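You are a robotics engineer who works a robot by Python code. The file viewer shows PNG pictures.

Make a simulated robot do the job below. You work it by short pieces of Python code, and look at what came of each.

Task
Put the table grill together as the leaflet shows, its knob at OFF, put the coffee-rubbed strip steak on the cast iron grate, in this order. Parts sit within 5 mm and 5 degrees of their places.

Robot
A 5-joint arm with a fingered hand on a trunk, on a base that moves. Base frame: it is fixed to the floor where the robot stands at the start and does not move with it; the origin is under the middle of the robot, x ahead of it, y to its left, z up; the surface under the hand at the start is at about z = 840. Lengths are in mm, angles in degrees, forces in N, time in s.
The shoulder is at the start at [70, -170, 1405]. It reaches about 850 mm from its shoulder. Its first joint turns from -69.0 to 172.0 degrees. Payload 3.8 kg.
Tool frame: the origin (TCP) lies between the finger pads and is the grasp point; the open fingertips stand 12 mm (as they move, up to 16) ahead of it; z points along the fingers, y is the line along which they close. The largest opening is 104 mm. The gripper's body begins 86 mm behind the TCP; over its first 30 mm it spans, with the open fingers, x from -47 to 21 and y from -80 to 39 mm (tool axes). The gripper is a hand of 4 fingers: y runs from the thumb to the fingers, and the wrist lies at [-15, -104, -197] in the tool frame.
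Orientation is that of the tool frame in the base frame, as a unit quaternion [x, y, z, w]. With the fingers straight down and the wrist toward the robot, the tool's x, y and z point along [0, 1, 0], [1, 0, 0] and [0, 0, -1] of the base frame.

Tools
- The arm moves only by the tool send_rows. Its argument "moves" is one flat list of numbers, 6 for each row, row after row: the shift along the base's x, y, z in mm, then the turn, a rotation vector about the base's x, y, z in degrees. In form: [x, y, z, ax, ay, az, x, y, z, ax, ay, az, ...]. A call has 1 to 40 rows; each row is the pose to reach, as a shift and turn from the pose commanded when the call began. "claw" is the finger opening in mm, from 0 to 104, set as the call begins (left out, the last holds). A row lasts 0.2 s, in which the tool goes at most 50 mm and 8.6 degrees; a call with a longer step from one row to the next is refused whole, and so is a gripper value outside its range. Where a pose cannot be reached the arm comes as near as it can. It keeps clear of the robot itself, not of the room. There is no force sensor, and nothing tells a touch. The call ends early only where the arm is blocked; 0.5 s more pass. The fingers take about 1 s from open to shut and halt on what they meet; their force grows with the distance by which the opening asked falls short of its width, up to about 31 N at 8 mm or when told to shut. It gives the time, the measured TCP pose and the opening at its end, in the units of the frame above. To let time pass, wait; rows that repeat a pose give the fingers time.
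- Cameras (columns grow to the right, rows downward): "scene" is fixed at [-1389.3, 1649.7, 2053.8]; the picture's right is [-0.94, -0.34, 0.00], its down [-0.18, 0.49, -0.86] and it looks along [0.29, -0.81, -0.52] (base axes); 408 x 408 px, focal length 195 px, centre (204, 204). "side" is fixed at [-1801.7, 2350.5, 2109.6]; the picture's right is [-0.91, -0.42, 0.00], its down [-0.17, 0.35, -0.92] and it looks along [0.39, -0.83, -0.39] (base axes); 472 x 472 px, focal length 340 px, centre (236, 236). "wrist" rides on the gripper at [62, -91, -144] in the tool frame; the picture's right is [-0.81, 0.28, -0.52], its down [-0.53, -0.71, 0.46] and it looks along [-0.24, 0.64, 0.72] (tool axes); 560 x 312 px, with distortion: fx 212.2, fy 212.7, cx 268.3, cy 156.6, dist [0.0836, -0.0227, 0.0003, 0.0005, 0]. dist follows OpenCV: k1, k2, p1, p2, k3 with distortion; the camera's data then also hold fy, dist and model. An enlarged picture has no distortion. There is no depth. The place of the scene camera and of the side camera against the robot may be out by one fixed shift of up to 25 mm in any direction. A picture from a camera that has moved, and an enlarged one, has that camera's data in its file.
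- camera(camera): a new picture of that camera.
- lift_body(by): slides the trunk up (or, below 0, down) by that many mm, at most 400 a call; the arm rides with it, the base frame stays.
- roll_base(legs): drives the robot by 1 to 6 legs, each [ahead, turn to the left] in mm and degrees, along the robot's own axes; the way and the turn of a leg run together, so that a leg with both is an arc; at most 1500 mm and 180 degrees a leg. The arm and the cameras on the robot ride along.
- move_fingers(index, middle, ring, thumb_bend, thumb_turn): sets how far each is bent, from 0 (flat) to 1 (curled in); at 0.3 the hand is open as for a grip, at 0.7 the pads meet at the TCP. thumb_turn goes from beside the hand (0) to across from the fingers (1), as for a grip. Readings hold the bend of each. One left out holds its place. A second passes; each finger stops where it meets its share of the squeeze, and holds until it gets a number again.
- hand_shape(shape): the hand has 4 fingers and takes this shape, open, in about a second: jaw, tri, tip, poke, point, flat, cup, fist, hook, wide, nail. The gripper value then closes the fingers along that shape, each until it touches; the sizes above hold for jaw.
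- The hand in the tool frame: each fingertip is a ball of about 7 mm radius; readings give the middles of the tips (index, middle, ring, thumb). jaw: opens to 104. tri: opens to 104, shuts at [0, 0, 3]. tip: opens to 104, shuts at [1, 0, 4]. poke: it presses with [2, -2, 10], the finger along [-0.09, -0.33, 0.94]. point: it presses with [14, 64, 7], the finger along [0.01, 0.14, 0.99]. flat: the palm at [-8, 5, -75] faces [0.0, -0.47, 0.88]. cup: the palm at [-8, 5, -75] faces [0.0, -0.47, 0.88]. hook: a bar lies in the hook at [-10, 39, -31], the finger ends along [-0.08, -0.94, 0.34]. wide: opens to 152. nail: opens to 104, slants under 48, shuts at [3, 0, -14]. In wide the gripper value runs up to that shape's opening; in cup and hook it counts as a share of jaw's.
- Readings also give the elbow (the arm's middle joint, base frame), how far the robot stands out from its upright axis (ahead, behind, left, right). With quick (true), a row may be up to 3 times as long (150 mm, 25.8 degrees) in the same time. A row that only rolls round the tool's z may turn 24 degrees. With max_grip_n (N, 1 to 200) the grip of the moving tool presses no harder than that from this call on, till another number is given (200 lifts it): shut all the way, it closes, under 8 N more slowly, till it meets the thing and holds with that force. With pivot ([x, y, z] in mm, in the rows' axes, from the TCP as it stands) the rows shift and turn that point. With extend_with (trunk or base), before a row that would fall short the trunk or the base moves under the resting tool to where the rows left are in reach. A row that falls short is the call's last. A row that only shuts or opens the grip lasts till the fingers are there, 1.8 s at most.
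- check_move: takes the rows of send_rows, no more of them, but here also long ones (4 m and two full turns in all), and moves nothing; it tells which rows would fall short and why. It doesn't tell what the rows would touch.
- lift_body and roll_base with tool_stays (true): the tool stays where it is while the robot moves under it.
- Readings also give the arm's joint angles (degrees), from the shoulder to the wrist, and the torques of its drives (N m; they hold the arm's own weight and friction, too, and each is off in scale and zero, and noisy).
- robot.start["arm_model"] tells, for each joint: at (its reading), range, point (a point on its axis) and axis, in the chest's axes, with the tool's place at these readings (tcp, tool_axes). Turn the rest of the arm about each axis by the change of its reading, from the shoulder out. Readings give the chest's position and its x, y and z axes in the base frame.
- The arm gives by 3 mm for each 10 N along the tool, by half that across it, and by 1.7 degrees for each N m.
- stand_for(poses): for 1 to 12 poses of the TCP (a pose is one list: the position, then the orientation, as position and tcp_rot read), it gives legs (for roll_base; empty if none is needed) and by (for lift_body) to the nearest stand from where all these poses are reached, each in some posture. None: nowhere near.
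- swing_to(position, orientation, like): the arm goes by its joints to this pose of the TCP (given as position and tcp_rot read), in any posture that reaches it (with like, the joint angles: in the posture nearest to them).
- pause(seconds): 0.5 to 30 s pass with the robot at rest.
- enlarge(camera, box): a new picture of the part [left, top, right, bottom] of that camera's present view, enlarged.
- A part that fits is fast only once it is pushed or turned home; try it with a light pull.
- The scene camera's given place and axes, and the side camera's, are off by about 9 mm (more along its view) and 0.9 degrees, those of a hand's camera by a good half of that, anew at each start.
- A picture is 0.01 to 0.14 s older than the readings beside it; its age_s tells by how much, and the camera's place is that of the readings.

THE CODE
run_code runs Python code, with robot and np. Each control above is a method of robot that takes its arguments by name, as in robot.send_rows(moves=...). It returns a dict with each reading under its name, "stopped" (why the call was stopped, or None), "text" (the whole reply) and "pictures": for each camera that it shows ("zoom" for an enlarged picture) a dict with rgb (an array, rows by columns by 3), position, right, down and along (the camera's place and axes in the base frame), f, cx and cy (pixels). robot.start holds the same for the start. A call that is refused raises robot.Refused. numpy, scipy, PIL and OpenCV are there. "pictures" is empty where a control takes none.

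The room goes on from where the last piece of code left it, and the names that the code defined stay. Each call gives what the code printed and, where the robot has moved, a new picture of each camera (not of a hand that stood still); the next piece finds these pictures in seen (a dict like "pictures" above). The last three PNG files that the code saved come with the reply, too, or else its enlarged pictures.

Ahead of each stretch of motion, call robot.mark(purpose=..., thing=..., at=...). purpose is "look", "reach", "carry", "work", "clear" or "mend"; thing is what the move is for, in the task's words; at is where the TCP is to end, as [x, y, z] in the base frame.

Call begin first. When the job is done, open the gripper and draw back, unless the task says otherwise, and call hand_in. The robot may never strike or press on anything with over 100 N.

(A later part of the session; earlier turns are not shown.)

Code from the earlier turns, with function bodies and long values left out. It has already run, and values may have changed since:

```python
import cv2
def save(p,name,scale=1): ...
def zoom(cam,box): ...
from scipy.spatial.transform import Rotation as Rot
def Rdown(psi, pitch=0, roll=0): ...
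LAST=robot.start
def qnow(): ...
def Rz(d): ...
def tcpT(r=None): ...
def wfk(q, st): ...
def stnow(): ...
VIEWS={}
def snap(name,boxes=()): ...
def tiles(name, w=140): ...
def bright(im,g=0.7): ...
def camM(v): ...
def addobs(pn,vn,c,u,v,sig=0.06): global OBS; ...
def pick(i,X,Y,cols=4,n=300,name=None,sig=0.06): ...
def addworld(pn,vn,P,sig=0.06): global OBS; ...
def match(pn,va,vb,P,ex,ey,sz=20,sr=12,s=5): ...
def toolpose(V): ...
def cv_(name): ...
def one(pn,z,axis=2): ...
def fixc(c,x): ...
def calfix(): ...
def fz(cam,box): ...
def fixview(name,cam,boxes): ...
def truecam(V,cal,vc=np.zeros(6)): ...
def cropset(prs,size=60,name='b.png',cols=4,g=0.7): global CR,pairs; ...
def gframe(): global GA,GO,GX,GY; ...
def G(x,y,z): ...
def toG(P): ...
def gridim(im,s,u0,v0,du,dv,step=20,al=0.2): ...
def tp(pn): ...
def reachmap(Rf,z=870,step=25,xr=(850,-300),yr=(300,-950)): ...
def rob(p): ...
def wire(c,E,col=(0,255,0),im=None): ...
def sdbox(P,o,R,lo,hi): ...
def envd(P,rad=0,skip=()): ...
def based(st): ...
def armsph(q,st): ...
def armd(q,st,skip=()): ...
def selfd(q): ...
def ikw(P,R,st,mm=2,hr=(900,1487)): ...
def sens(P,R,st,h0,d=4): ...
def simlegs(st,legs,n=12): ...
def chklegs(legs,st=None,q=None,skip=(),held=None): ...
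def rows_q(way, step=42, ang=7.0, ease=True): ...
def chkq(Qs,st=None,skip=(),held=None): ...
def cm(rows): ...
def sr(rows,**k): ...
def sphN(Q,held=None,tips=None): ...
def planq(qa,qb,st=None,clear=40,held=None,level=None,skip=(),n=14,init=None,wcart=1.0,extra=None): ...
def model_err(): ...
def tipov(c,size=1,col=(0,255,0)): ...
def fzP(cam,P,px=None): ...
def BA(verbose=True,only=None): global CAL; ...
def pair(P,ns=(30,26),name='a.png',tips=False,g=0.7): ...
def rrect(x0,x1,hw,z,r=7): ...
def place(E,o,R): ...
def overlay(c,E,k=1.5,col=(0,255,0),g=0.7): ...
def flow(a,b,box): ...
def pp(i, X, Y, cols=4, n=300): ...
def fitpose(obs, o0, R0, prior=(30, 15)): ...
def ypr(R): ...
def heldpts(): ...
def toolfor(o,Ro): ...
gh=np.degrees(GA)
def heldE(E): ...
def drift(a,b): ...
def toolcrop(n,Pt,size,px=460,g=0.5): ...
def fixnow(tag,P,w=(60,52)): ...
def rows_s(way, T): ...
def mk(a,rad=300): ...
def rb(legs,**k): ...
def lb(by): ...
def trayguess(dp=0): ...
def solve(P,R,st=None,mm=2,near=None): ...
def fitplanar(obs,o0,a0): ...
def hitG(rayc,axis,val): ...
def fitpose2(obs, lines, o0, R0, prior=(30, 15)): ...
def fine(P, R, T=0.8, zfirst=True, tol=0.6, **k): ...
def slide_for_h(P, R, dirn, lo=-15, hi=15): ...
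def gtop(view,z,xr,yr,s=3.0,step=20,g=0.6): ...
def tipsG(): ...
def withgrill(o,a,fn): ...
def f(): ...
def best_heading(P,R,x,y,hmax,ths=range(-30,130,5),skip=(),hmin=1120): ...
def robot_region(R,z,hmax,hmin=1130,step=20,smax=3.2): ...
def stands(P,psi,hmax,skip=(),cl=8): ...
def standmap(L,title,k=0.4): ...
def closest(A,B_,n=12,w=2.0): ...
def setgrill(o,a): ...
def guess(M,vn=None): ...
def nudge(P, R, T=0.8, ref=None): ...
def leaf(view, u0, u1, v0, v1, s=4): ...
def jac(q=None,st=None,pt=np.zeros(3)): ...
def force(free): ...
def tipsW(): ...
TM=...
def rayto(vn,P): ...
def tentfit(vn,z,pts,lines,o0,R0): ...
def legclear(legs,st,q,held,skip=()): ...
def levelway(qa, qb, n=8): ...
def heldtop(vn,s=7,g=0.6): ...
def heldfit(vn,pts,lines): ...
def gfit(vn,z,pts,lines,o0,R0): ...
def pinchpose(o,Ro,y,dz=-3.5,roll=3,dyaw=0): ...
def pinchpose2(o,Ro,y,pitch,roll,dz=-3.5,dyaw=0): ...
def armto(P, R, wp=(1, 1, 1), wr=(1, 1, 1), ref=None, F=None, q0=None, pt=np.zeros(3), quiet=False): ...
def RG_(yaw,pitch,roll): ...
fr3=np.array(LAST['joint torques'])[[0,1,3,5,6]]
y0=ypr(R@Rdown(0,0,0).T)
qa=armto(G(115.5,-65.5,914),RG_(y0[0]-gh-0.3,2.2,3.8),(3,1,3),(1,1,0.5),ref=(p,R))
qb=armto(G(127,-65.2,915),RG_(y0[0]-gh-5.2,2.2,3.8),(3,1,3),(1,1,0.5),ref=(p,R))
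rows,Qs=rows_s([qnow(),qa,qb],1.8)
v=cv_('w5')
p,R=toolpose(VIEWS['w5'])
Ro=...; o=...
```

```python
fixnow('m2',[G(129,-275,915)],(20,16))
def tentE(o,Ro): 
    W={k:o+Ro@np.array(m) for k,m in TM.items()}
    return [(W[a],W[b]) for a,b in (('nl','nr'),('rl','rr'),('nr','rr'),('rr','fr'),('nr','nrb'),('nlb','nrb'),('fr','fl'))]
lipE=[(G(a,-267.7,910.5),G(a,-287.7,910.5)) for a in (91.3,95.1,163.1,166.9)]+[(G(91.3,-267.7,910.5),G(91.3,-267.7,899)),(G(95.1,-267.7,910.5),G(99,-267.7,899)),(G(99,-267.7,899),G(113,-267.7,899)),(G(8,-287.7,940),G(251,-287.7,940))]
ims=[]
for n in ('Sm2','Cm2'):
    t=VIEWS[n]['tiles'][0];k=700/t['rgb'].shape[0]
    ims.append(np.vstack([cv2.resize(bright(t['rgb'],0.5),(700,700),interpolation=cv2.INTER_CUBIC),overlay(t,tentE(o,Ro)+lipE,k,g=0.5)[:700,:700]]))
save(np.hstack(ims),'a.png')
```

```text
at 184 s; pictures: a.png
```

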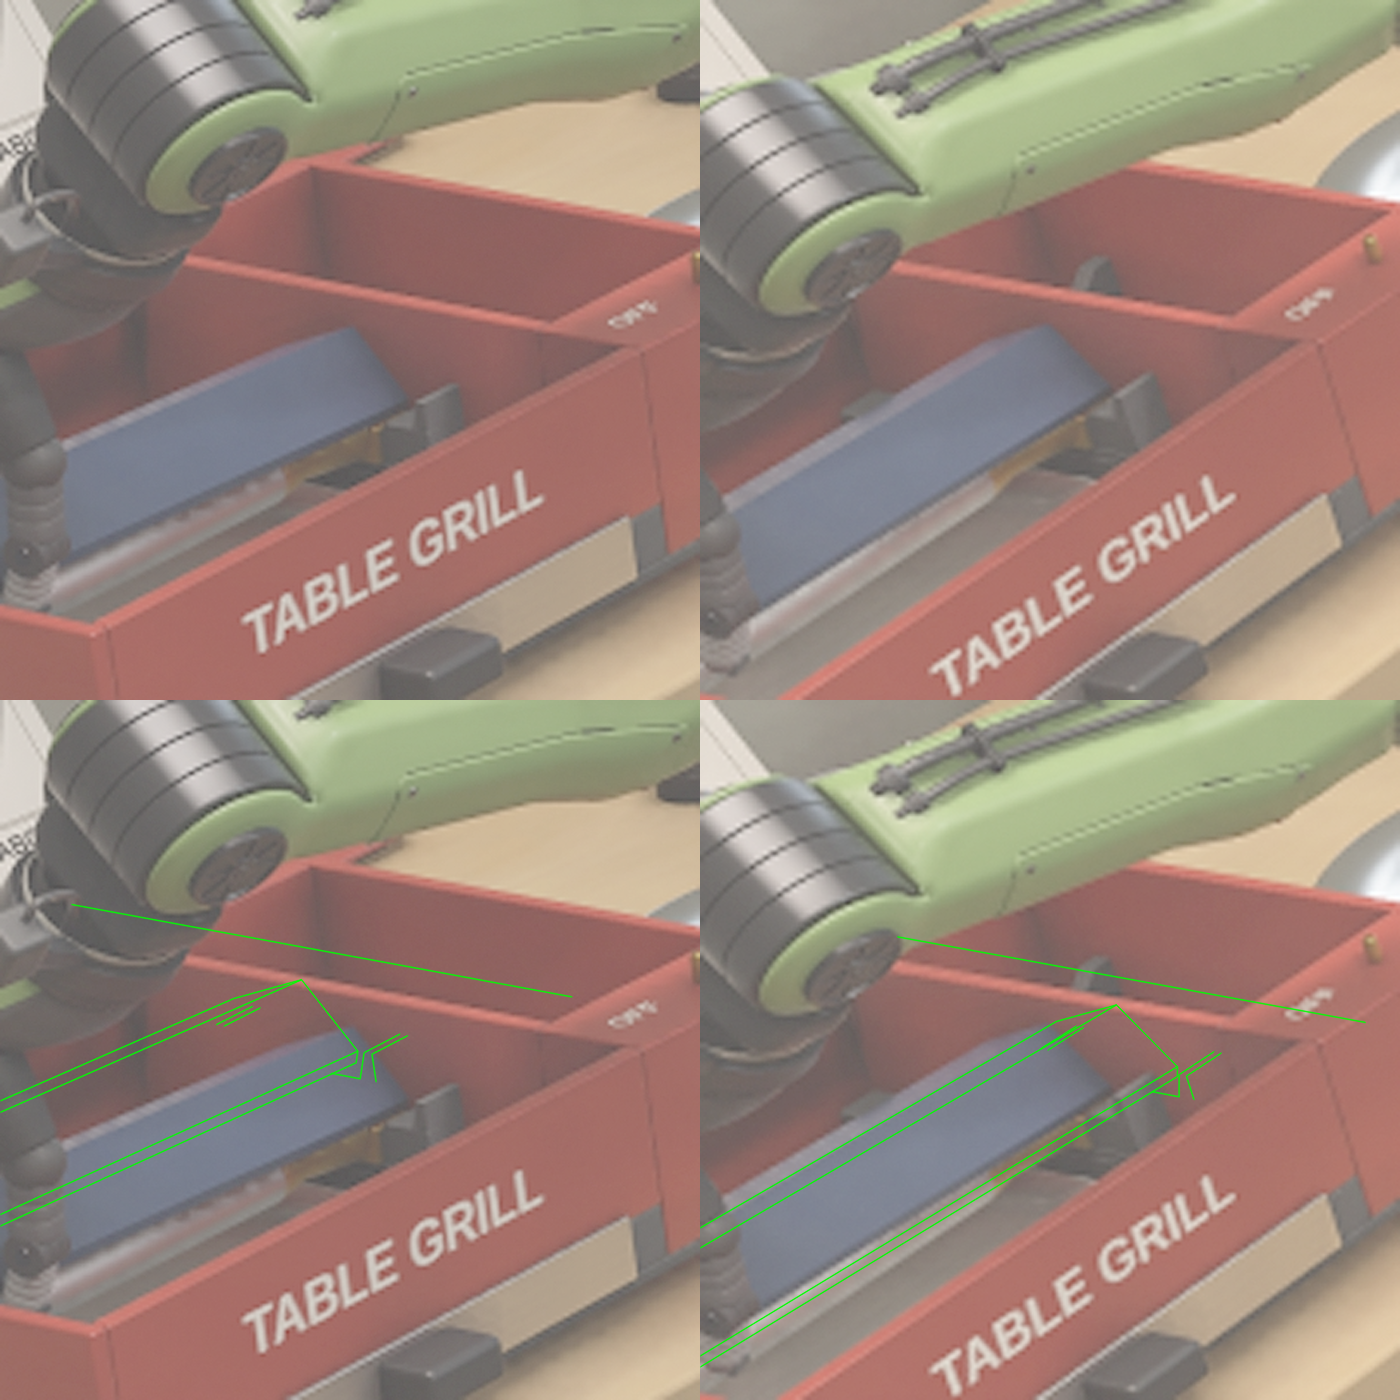

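```python
y0=ypr(R@Rdown(0,0,0).T);pg=toG(p)
q=armto(G(127.5,pg[1]-1.9,pg[2]+16),RG_(y0[0]-gh-8.5,-y0[1]+0.3,y0[2]+4.4),(3,2,1),(1,2,1),ref=(p,R))
rows,Qs=rows_s([qnow(),q],1.6);print(rows.round(1));chkq(Qs)
if cm(rows): sr(rows,claw=36.5,max_grip_n=12)
c=snap('w6');tiles('w6');v=cv_('w6')
p,R=toolpose(VIEWS['w6']);print(toG(p),force(fr3),[toG(p+R@t).round(1) for t in np.array(LAST['fingertips'])])
save(np.hstack([gtop(v,925,(70,195),(-90,15),8,10),gtop(v,925,(70,195),(-260,-190),8,10)]),'b.png')
def fixpair(tag,P,w=(20,16)):
    fixnow(tag,[P],w);return np.hstack([cv2.resize(bright(VIEWS[k+tag]['tiles'][0]['rgb'],0.5),(700,700),interpolation=cv2.INTER_CUBIC) for k in 'SC'])
save(fixpair('m3',G(129,-275,915)),'a.png')
```

```text
q [ 21.2  41.3  73.4 -90.8  92.6] err [ 0.  -0.   0.   0.5  0.2  0.4]
[[ 0.  -0.   0.3  0.1 -0.  -0.1]
 [ 0.2 -0.1  1.6  0.5 -0.  -0.8]
 [ 0.6 -0.4  4.4  1.3 -0.  -2.2]
 [ 1.  -0.8  8.   2.4 -0.1 -4. ]
 [ 1.5 -1.2 11.6  3.5 -0.1 -5.8]
 [ 1.9 -1.6 14.4  4.3 -0.1 -7.2]
 [ 2.1 -1.8 15.8  4.7 -0.2 -7.9]
 [ 2.1 -1.8 16.   4.8 -0.2 -8. ]]
n 8 arm (47.2, 'gleft') tips/held (36.2, 'gleft') self 134 margin 24.2 end [422.  436.9 930.2]
every row is in reach
fingertips at the last pose, as now bent (base frame): [[451.0, 444.0, 928.0], [445.0, 428.0, 926.0], [415.0, 403.0, 990.0], [394.0, 440.0, 927.0]]
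{'stopped': None, 'time_s': 185.8, 'position': [422.1, 436.8, 928.9], 'width': 38.0, 'joint angles': [21.3, 41.4, 0.0, 73.2, 0.0, -90.9, 92.4], 'robot x, y, heading': [-86.9, -122.1, 97.8], 'chest position': [-88.7, -122.4, 1328.6], 'joint torques': [11.21, 9.06, 1.49, 4.21, -0.16, -0.27, 0.06]}
[127.49 -66.56 929.18] [ 0.1 -0.4  0.3] [array([153.7, -60.9, 926.9]), array([148.3, -77.7, 925.4]), array([116.4, -99.2, 985.9]), array([ 98.1, -63.2, 925.7])]
at 186 s; pictures: scene, wrist, side, b.png, a.png
```

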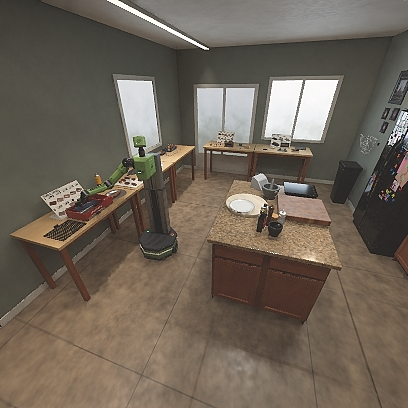

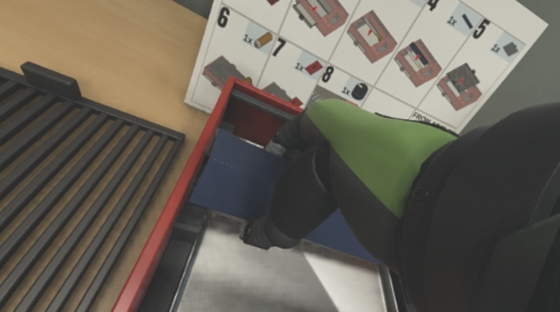

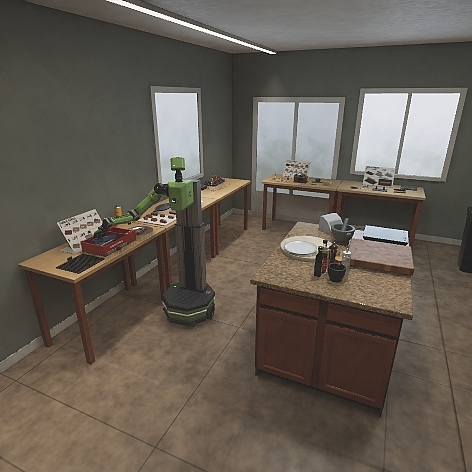

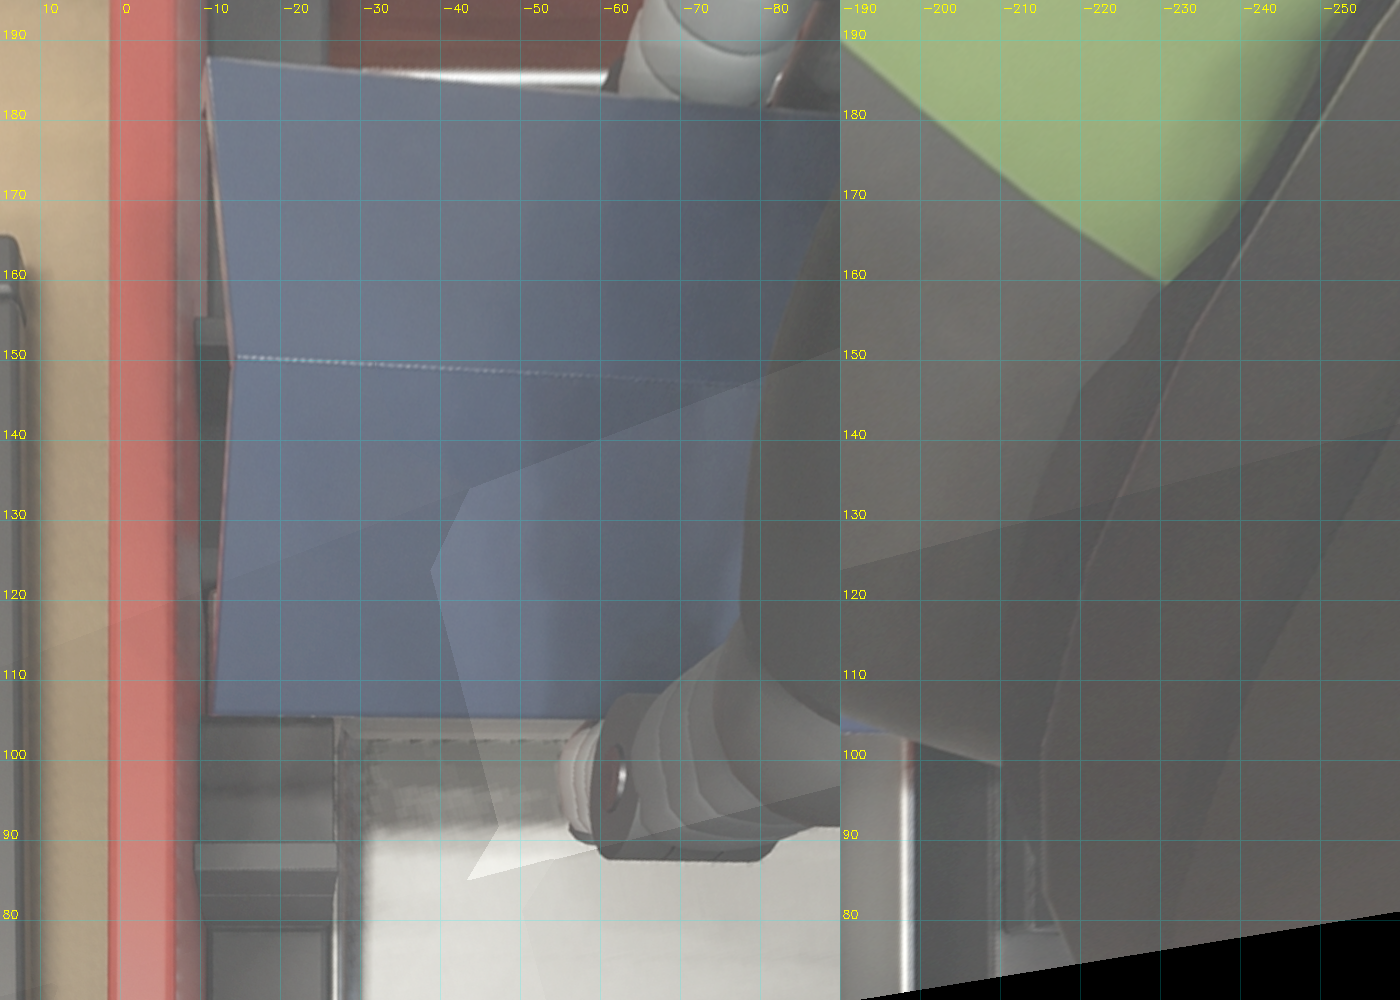

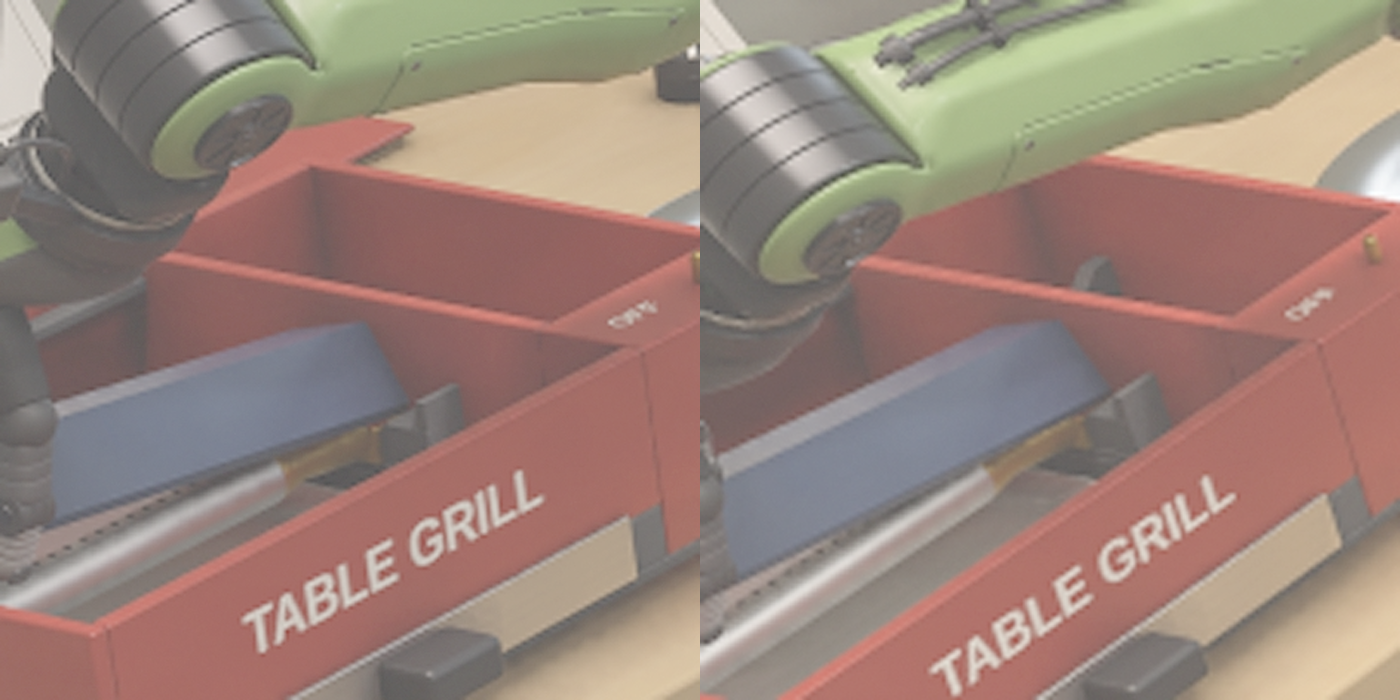

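```python
pg=toG(p)
q=armto(G(128.2,-64.8,900.5),RG_(2.0,1.2,3.5),(3,2,3),(0.7,1.5,0.7),ref=(p,R))
rows,Qs=rows_s([qnow(),q],1.6);print(rows.round(1));chkq(Qs)
if cm(rows): sr(rows)
c=snap('w7');tiles('w7');v=cv_('w7')
p,R=toolpose(VIEWS['w7']);print(toG(p),force(fr3),[toG(p+R@t).round(1) for t in np.array(LAST['fingertips'])])
save(np.hstack([gtop(v,903,(70,195),(-90,15),8,10),gtop(v,903,(70,195),(-260,-190),8,10)]),'b.png')
save(fixpair('m4',G(129,-275,915)),'a.png')
```

```text
q [ 21.4  40.1  68.1 -83.9  81.5] err [ 0.  -0.   0.   0.2  0.1  0.2]
[[  0.    0.1  -0.5  -0.1   0.    0.2]
 [  0.1   0.3  -3.   -0.6   0.    1. ]
 [  0.2   0.8  -7.9  -1.5   0.1   2.8]
 [  0.3   1.2 -14.4  -2.7   0.1   5.1]
 [  0.5   1.5 -20.8  -3.9   0.1   7.3]
 [  0.6   1.7 -25.7  -4.8   0.1   9.1]
 [  0.6   1.8 -28.2  -5.2   0.1  10. ]
 [  0.6   1.8 -28.7  -5.3   0.1  10.1]]
n 8 arm (40.8, 'gleft') tips/held (30.4, 'gfloor') self 134 margin 24.2 end [423.4 438.5 901.9]
every row is in reach
fingertips at the last pose, as now bent (base frame): [[448.0, 450.0, 899.0], [447.0, 432.0, 898.0], [419.0, 409.0, 961.0], [394.0, 436.0, 898.0]]
{'stopped': None, 'time_s': 187.9, 'position': [423.9, 438.8, 902.7], 'width': 36.3, 'joint angles': [21.4, 40.2, 0.0, 68.3, 0.0, -84.0, 81.7], 'robot x, y, heading': [-86.9, -122.2, 97.8], 'chest position': [-88.8, -122.7, 1328.6], 'joint torques': [12.14, 9.48, 1.44, 4.96, -0.13, 0.36, 0.01]}
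[129.77 -65.43 902.83] [-0.5 -2.6 -0.2] [array([154.3, -55.9, 899.7]), array([150.4, -74.1, 899.7]), array([124.5, -95.4, 964.7]), array([ 99.9, -65. , 899.3])]
at 188 s; pictures: scene, wrist, side, b.png, a.png
```

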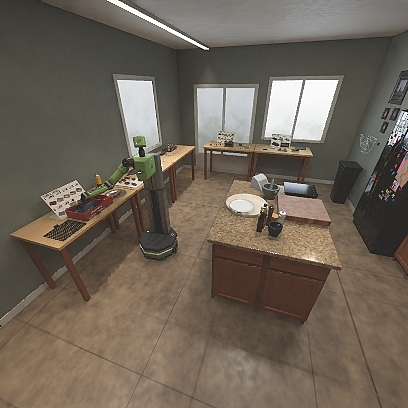

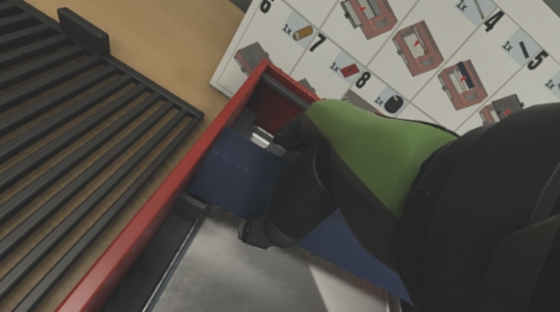

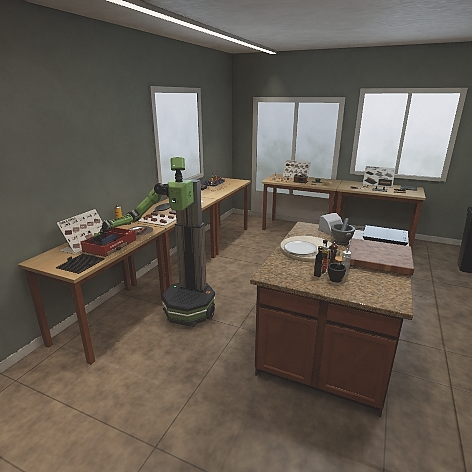

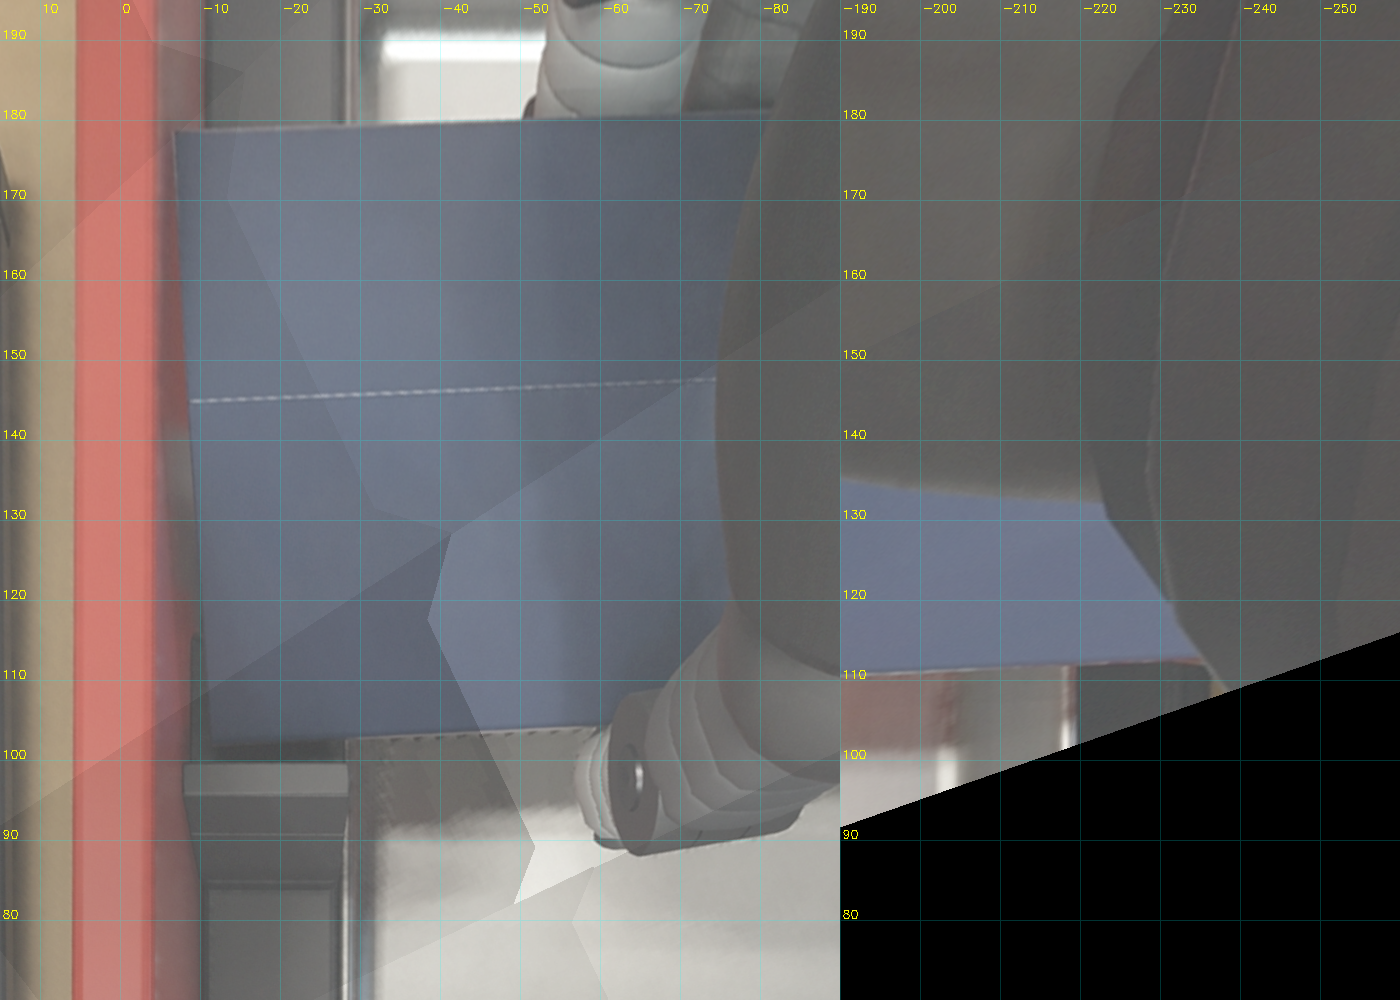

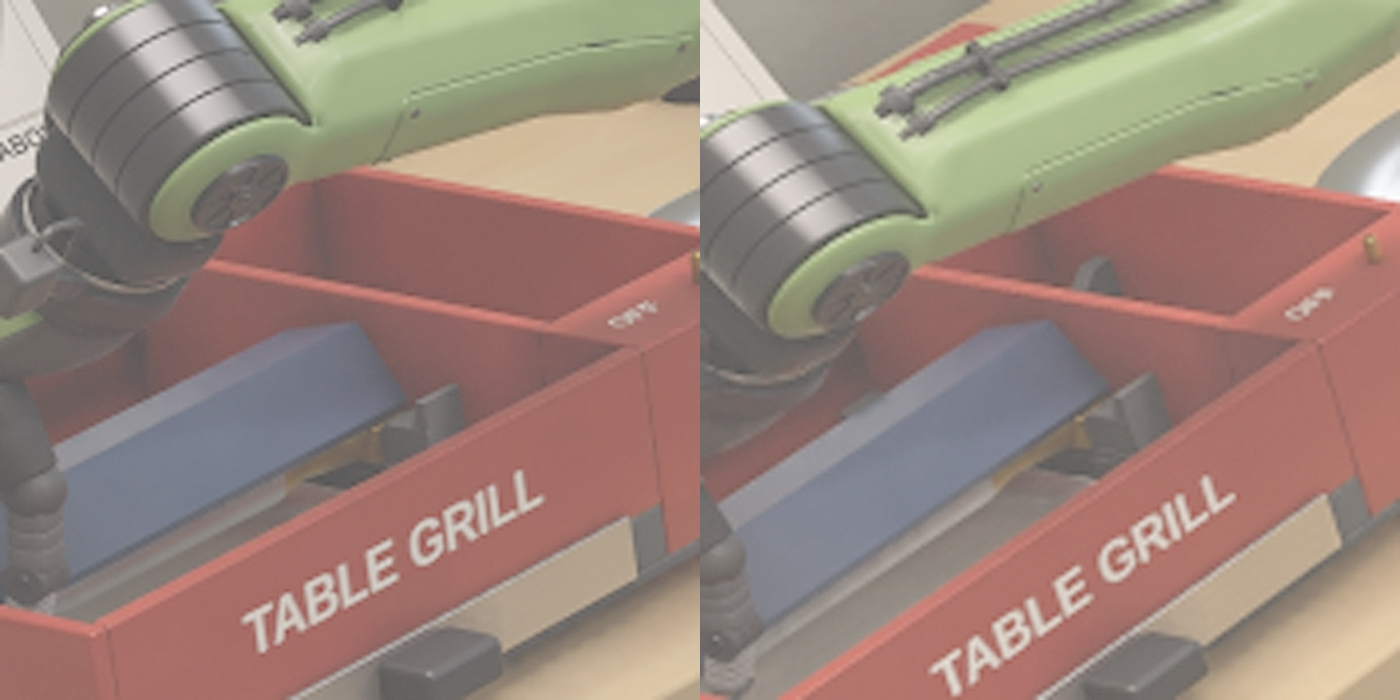

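```python
sr([0]*6,claw=82)
c=snap('w8');tiles('w8');v=cv_('w8')
p,R=toolpose(VIEWS['w8']);print(toG(p),force(fr3),[toG(p+R@t).round(1) for t in np.array(LAST['fingertips'])])
save(np.hstack([gtop(v,904,(70,195),(-90,15),8,10),gtop(v,904,(70,195),(-260,-190),8,10)]),'b.png')
save(fixpair('m5',G(129,-275,915)),'a.png')
for a in (0,0.4): e=chklegs([[-150,a]]);print(toG(wfk(qnow(),e)[0])-toG(wfk(qnow(),stnow())[0])+toG(p))
```

```text
{'stopped': None, 'time_s': 189.2, 'position': [424.1, 439.2, 902.4], 'width': 84.3, 'joint angles': [21.3, 40.2, 0.0, 68.3, 0.0, -83.8, 81.7], 'robot x, y, heading': [-86.9, -122.1, 97.8], 'chest position': [-88.8, -122.7, 1328.6], 'joint torques': [10.58, 9.79, 1.42, 4.47, -0.13, 0.03, -0.01]}
[129.36 -64.65 902.69] [-0.9 -0.1  0.3] [array([178.2, -54.8, 900.8]), array([177.6, -71.2, 899.4]), array([122.8, -93.9, 957. ]), array([ 80.3, -66.3, 898.2])]
end [ -68.3 -271.3   97.9 1328.6] tcp [444. 290. 902.] base 69 arm (32.4, 'gdiv') tips/held (29.9, 'gfloor')
[ 144.08 -213.93  902.69]
end [ -67.8 -271.2   98.3 1328.6] tcp [441. 294. 902.] base 69 arm (35.1, 'gdiv') tips/held (29.9, 'gfloor')
[ 140.81 -210.16  902.69]
at 189 s; pictures: scene, wrist, side, b.png, a.png
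```

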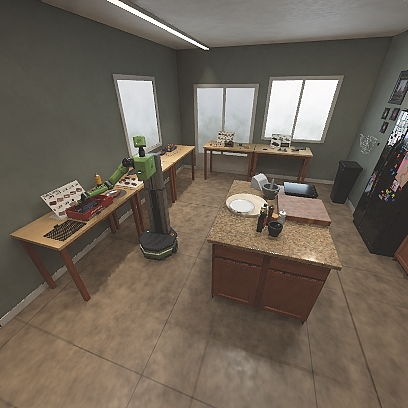

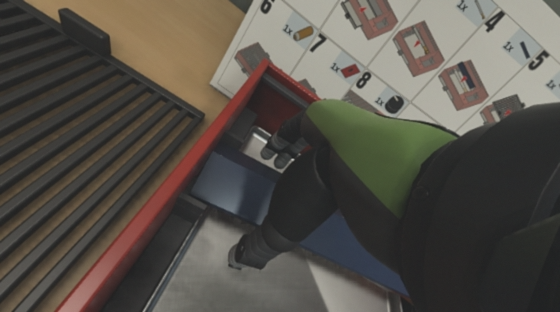

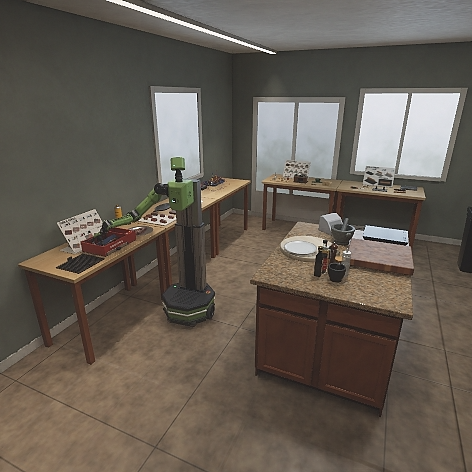

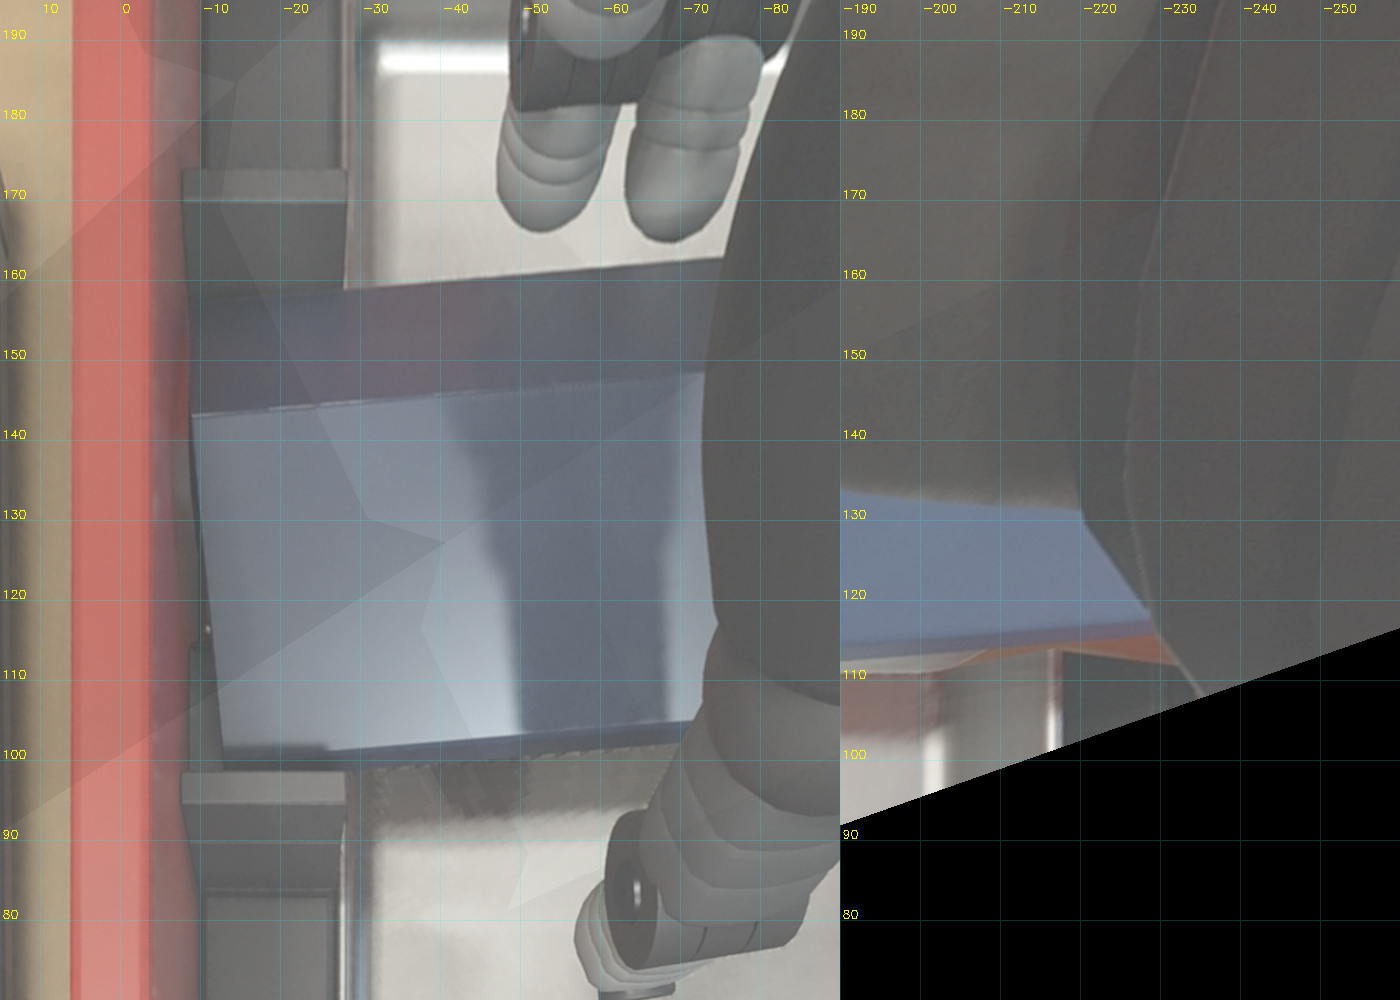

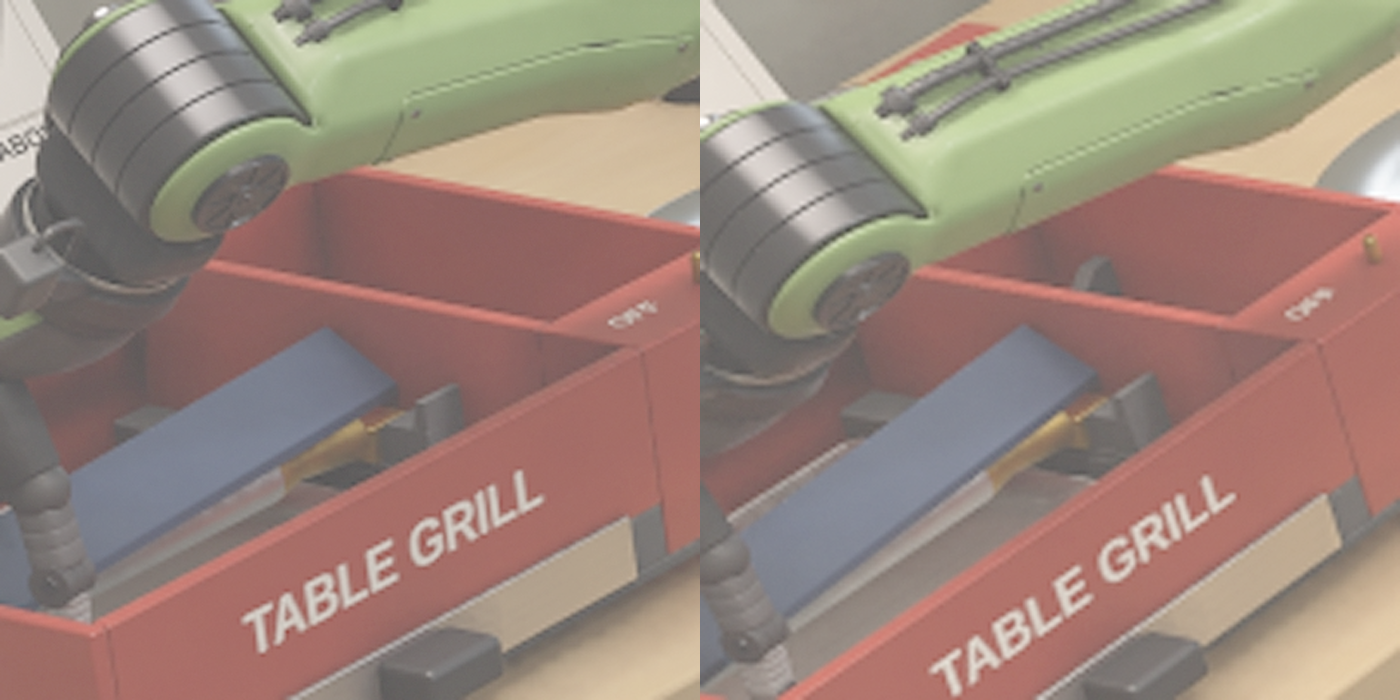

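```python
o,Ro=gfit('w8',904,dict(nl=(100.2,-12.8),fl=(157.4,-8.6),rl=(143,-9)),[('nl','nr',(105,-70)),('fl','fr',(163,-75)),('rl','rr',(148.4,-72)),('nl','nr',(117.8,-228))],G(138,-148,907),Rz(gh+4))
print(toG(o));print({k:toG(o+Ro@np.array(m)).round(1) for k,m in TM.items()})
robot.mark(purpose='mend',thing='heat tent',at=[float(x) for x in G(142,-212,905)])
rb([[-150,0.25]])
c=snap('w9');tiles('w9');v=cv_('w9')
p,R=toolpose(VIEWS['w9']);print(toG(p),ypr(R@Rdown(0,0,0).T),[toG(p+R@t).round(1) for t in np.array(LAST['fingertips'])])
save(np.hstack([gtop(v,904,(80,190),(-60,15),8,10),gtop(v,904,(80,190),(-320,-230),8,10)]),'b.png')
```

```text
res [0.3 0.2 0.1] [-0.2  0.2 -0.  -0. ] sd [0.84 0.22 1.53 0.59 0.57 0.29]
w8 o [437.9 356.6 904.7] ypr [ 6.52 -0.22 -0.77] in tool [-82.6   7.4  -7.7]
{'nl': np.float64(902.7), 'fl': np.float64(902.9), 'rl': np.float64(922.4), 'nr': np.float64(906.4), 'fr': np.float64(906.6), 'rr': np.float64(926.1), 'nlb': np.float64(897.7), 'nrb': np.float64(901.4), 'flb': np.float64(897.9), 'frb': np.float64(901.6)}
[ 139.79 -147.24  904.69]
{'nl': array([100.9, -12.8, 902.7]), 'fl': array([158.2,  -8.5, 902.9]), 'rl': array([129.4, -10.4, 922.4]), 'nr': array([ 121.4, -286. ,  906.4]), 'fr': array([ 178.7, -281.7,  906.6]), 'rr': array([ 150. , -283.6,  926.1]), 'nlb': array([100.9, -12.9, 897.7]), 'nrb': array([ 121.4, -286.1,  901.4]), 'flb': array([158.2,  -8.5, 897.9]), 'frb': array([ 178.8, -281.8,  901.6])}
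{'stopped': None, 'time_s': 191.0, 'position': [442.2, 289.5, 903.3], 'width': 84.5, 'joint angles': [21.3, 40.2, 0.0, 68.3, 0.0, -83.8, 81.7], 'robot x, y, heading': [-67.6, -276.2, 98.3], 'chest position': [-66.7, -275.3, 1328.4], 'joint torques': [11.34, 9.57, 1.44, 4.32, -0.14, 0.1, 0.01]}
[ 142.23 -214.33  903.56] [ 4.53 -1.36  4.06] [array([ 189.2, -204.4,  901.5]), array([ 190.5, -220.7,  900.3]), array([ 135.7, -243.6,  957.9]), array([  93.2, -216.2,  899.1])]
at 191 s; pictures: scene, wrist, side, b.png
```

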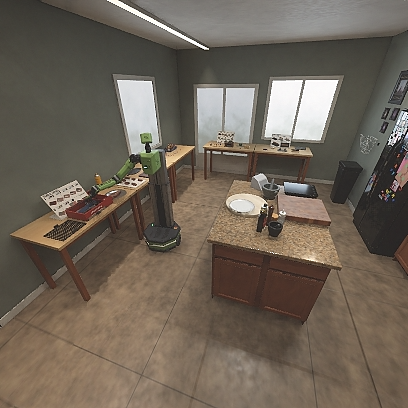

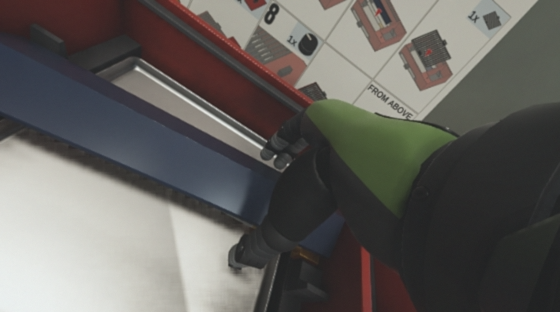

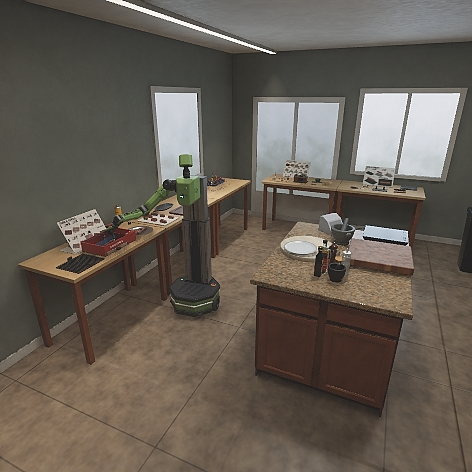

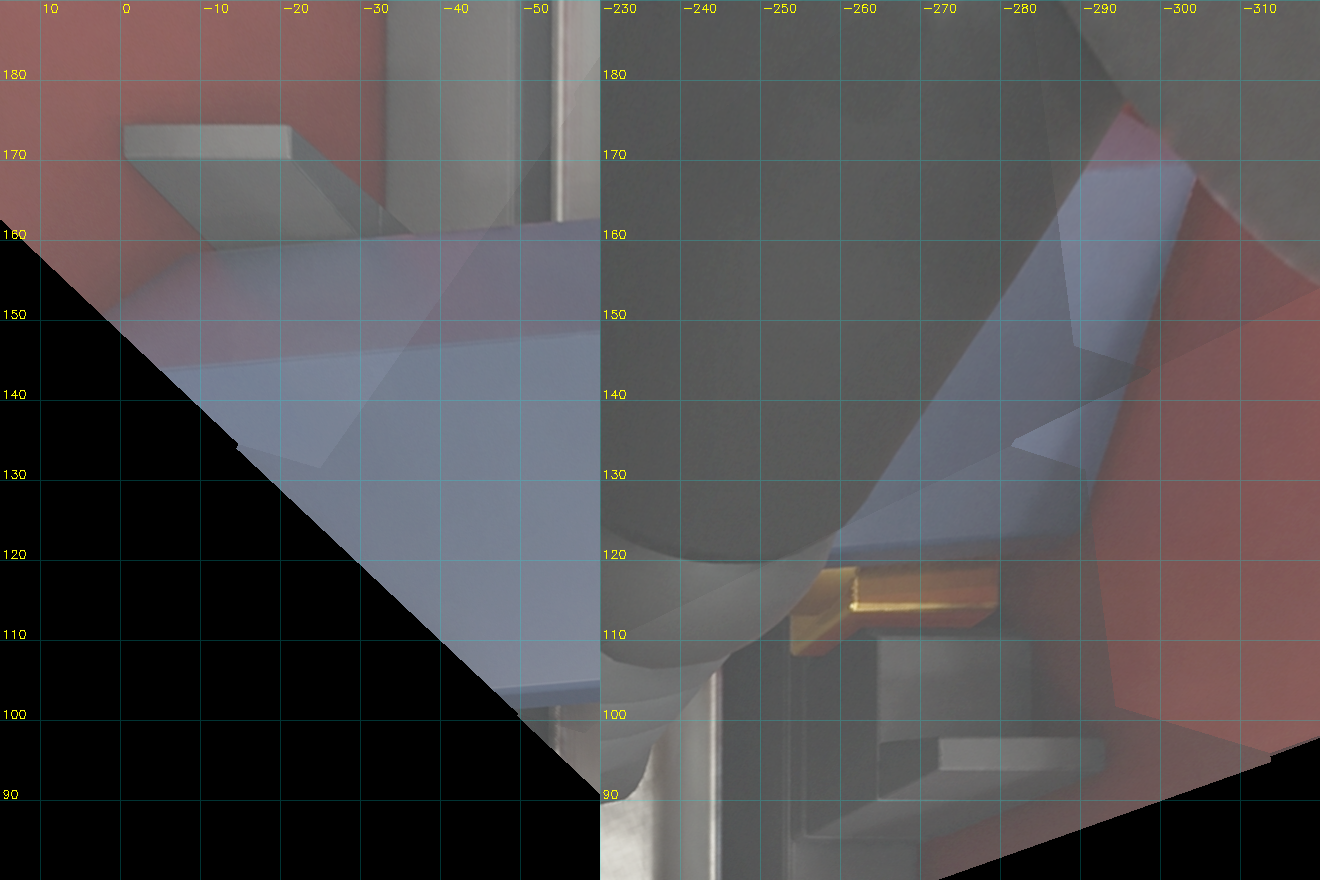

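```python
o,Ro=gfit('w9',904,dict(nr=(123.2,-289.3)),[('nl','nr',(105,-60)),('nl','nr',(121.2,-259)),('fl','fr',(162.7,-60)),('fl','fr',(160,-30)),('rl','rr',(148.7,-60)),('rl','rr',(144.3,-10)),('rl','rr',(169,-291)),('nr','rr',(167.5,-304.3)),('rr','fr',(176.5,-296)),('rl','fl',(151,1))],o,Ro)
print(toG(o));print({k:toG(o+Ro@np.array(m)).round(1) for k,m in TM.items()})
print([(Ro.T@(p+R@t-o)).round(1) for t in np.array(LAST['fingertips'])]);print(toG(o+Ro@[0,-67,0]))
```

```text
res [0.8] [ 0.2 -0.7  0.3  0.2 -0.2 -0.2  0.1  0.6  0.2 -0.1] sd [0.41 0.91 0.46 0.39 0.45 0.26]
w9 o [437.6 357.9 906.6] ypr [ 6.01 -0.05 -1.7 ] in tool [68.5  0.2  1.8]
{'nl': np.float64(902.5), 'fl': np.float64(902.6), 'rl': np.float64(922.2), 'nr': np.float64(910.7), 'fr': np.float64(910.7), 'rr': np.float64(930.3), 'nlb': np.float64(897.5), 'nrb': np.float64(905.7), 'flb': np.float64(897.6), 'frb': np.float64(905.7)}
[ 139.55 -145.9   906.63]
{'nl': array([101.8, -11.2, 902.5]), 'fl': array([159.2,  -7.4, 902.6]), 'rl': array([130.5,  -8.7, 922.2]), 'nr': array([ 119.9, -284.4,  910.7]), 'fr': array([ 177.3, -280.6,  910.7]), 'rr': array([ 148.5, -282. ,  930.3]), 'nlb': array([101.8, -11.3, 897.5]), 'nrb': array([ 119.9, -284.6,  905.7]), 'flb': array([159.2,  -7.5, 897.6]), 'frb': array([ 177.3, -280.8,  905.7])}
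[array([ 45.7, -61.5,  -7. ]), array([ 45.9, -77.8,  -8.7]), array([-10.2, -98.8,  48.3]), array([-50.9, -66.8,  -9.5])]
[ 143.97 -212.72  908.62]
at 191 s; pictures: none, as the robot has not moved
```

```python
pg=toG(p)
q=armto(G(144.6,pg[1],pg[2]+4.0),RG_(2.6,1.3,3.3),(3,0.5,3),(0.7,1.5,0.7),ref=(p,R))
rows,Qs=rows_s([qnow(),q],0.6)
if cm(rows): sr(rows,claw=68)
p,R=tcpT();print(toG(p),[(Ro.T@(p+R@t-o)).round(1) for t in np.array(LAST['fingertips'])])
fr3=np.array(LAST['joint torques'])[[0,1,3,5,6]]
sr([0]*6,claw=47,max_grip_n=12)
c=snap('x1');tiles('x1');v=cv_('x1')
p,R=toolpose(VIEWS['x1']);print(toG(p),force(fr3),[toG(p+R@t).round(1) for t in np.array(LAST['fingertips'])])
save(np.hstack([gtop(v,904,(80,190),(-60,15),8,10),gtop(v,904,(80,190),(-320,-230),8,10)]),'b.png')
z=zoom('wrist',[225,130,315,270]);save(bright(z['rgb'],0.5),'a.png',2)
```

```text
q [ 22.1  40.4  67.8 -84.5  80.5] err [-0.   0.1 -0.  -0.1 -0.  -0.1]
every row is in reach
fingertips at the last pose, as now bent (base frame): [[492.0, 304.0, 903.0], [493.0, 287.0, 902.0], [439.0, 263.0, 960.0], [396.0, 287.0, 902.0]]
{'stopped': None, 'time_s': 192.0, 'position': [444.5, 290.6, 906.0], 'width': 71.6, 'joint angles': [22.1, 40.4, 0.0, 67.9, 0.0, -84.6, 80.6], 'robot x, y, heading': [-67.6, -276.1, 98.3], 'chest position': [-66.8, -272.5, 1329.5], 'joint torques': [11.13, 9.59, 1.52, 4.57, -0.13, 0.04, 0.03]}
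[ 143.87 -213.42  906.  ] [array([ 43. , -58.4,  -5.9]), array([ 41. , -78. ,  -6.9]), array([ -8.3, -97.2,  51.3]), array([-41.8, -66. ,  -7.1])]
{'stopped': None, 'time_s': 192.9, 'position': [444.6, 290.7, 905.8], 'width': 55.0, 'joint angles': [22.1, 40.4, 0.0, 67.8, 0.0, -84.5, 80.6], 'robot x, y, heading': [-67.6, -276.1, 98.3], 'chest position': [-66.8, -272.3, 1329.5], 'joint torques': [11.45, 9.01, 1.42, 4.33, -0.14, 0.02, -0.02]}
[ 144.56 -213.75  906.33] [ 0.2 -0.9  0.8] [array([ 178.6, -203.8,  904. ]), array([ 179.8, -221.2,  902.3]), array([ 138.1, -242.3,  961.1]), array([ 109.6, -215.2,  902.6])]
at 193 s; pictures: scene, wrist, side, b.png, a.png
```

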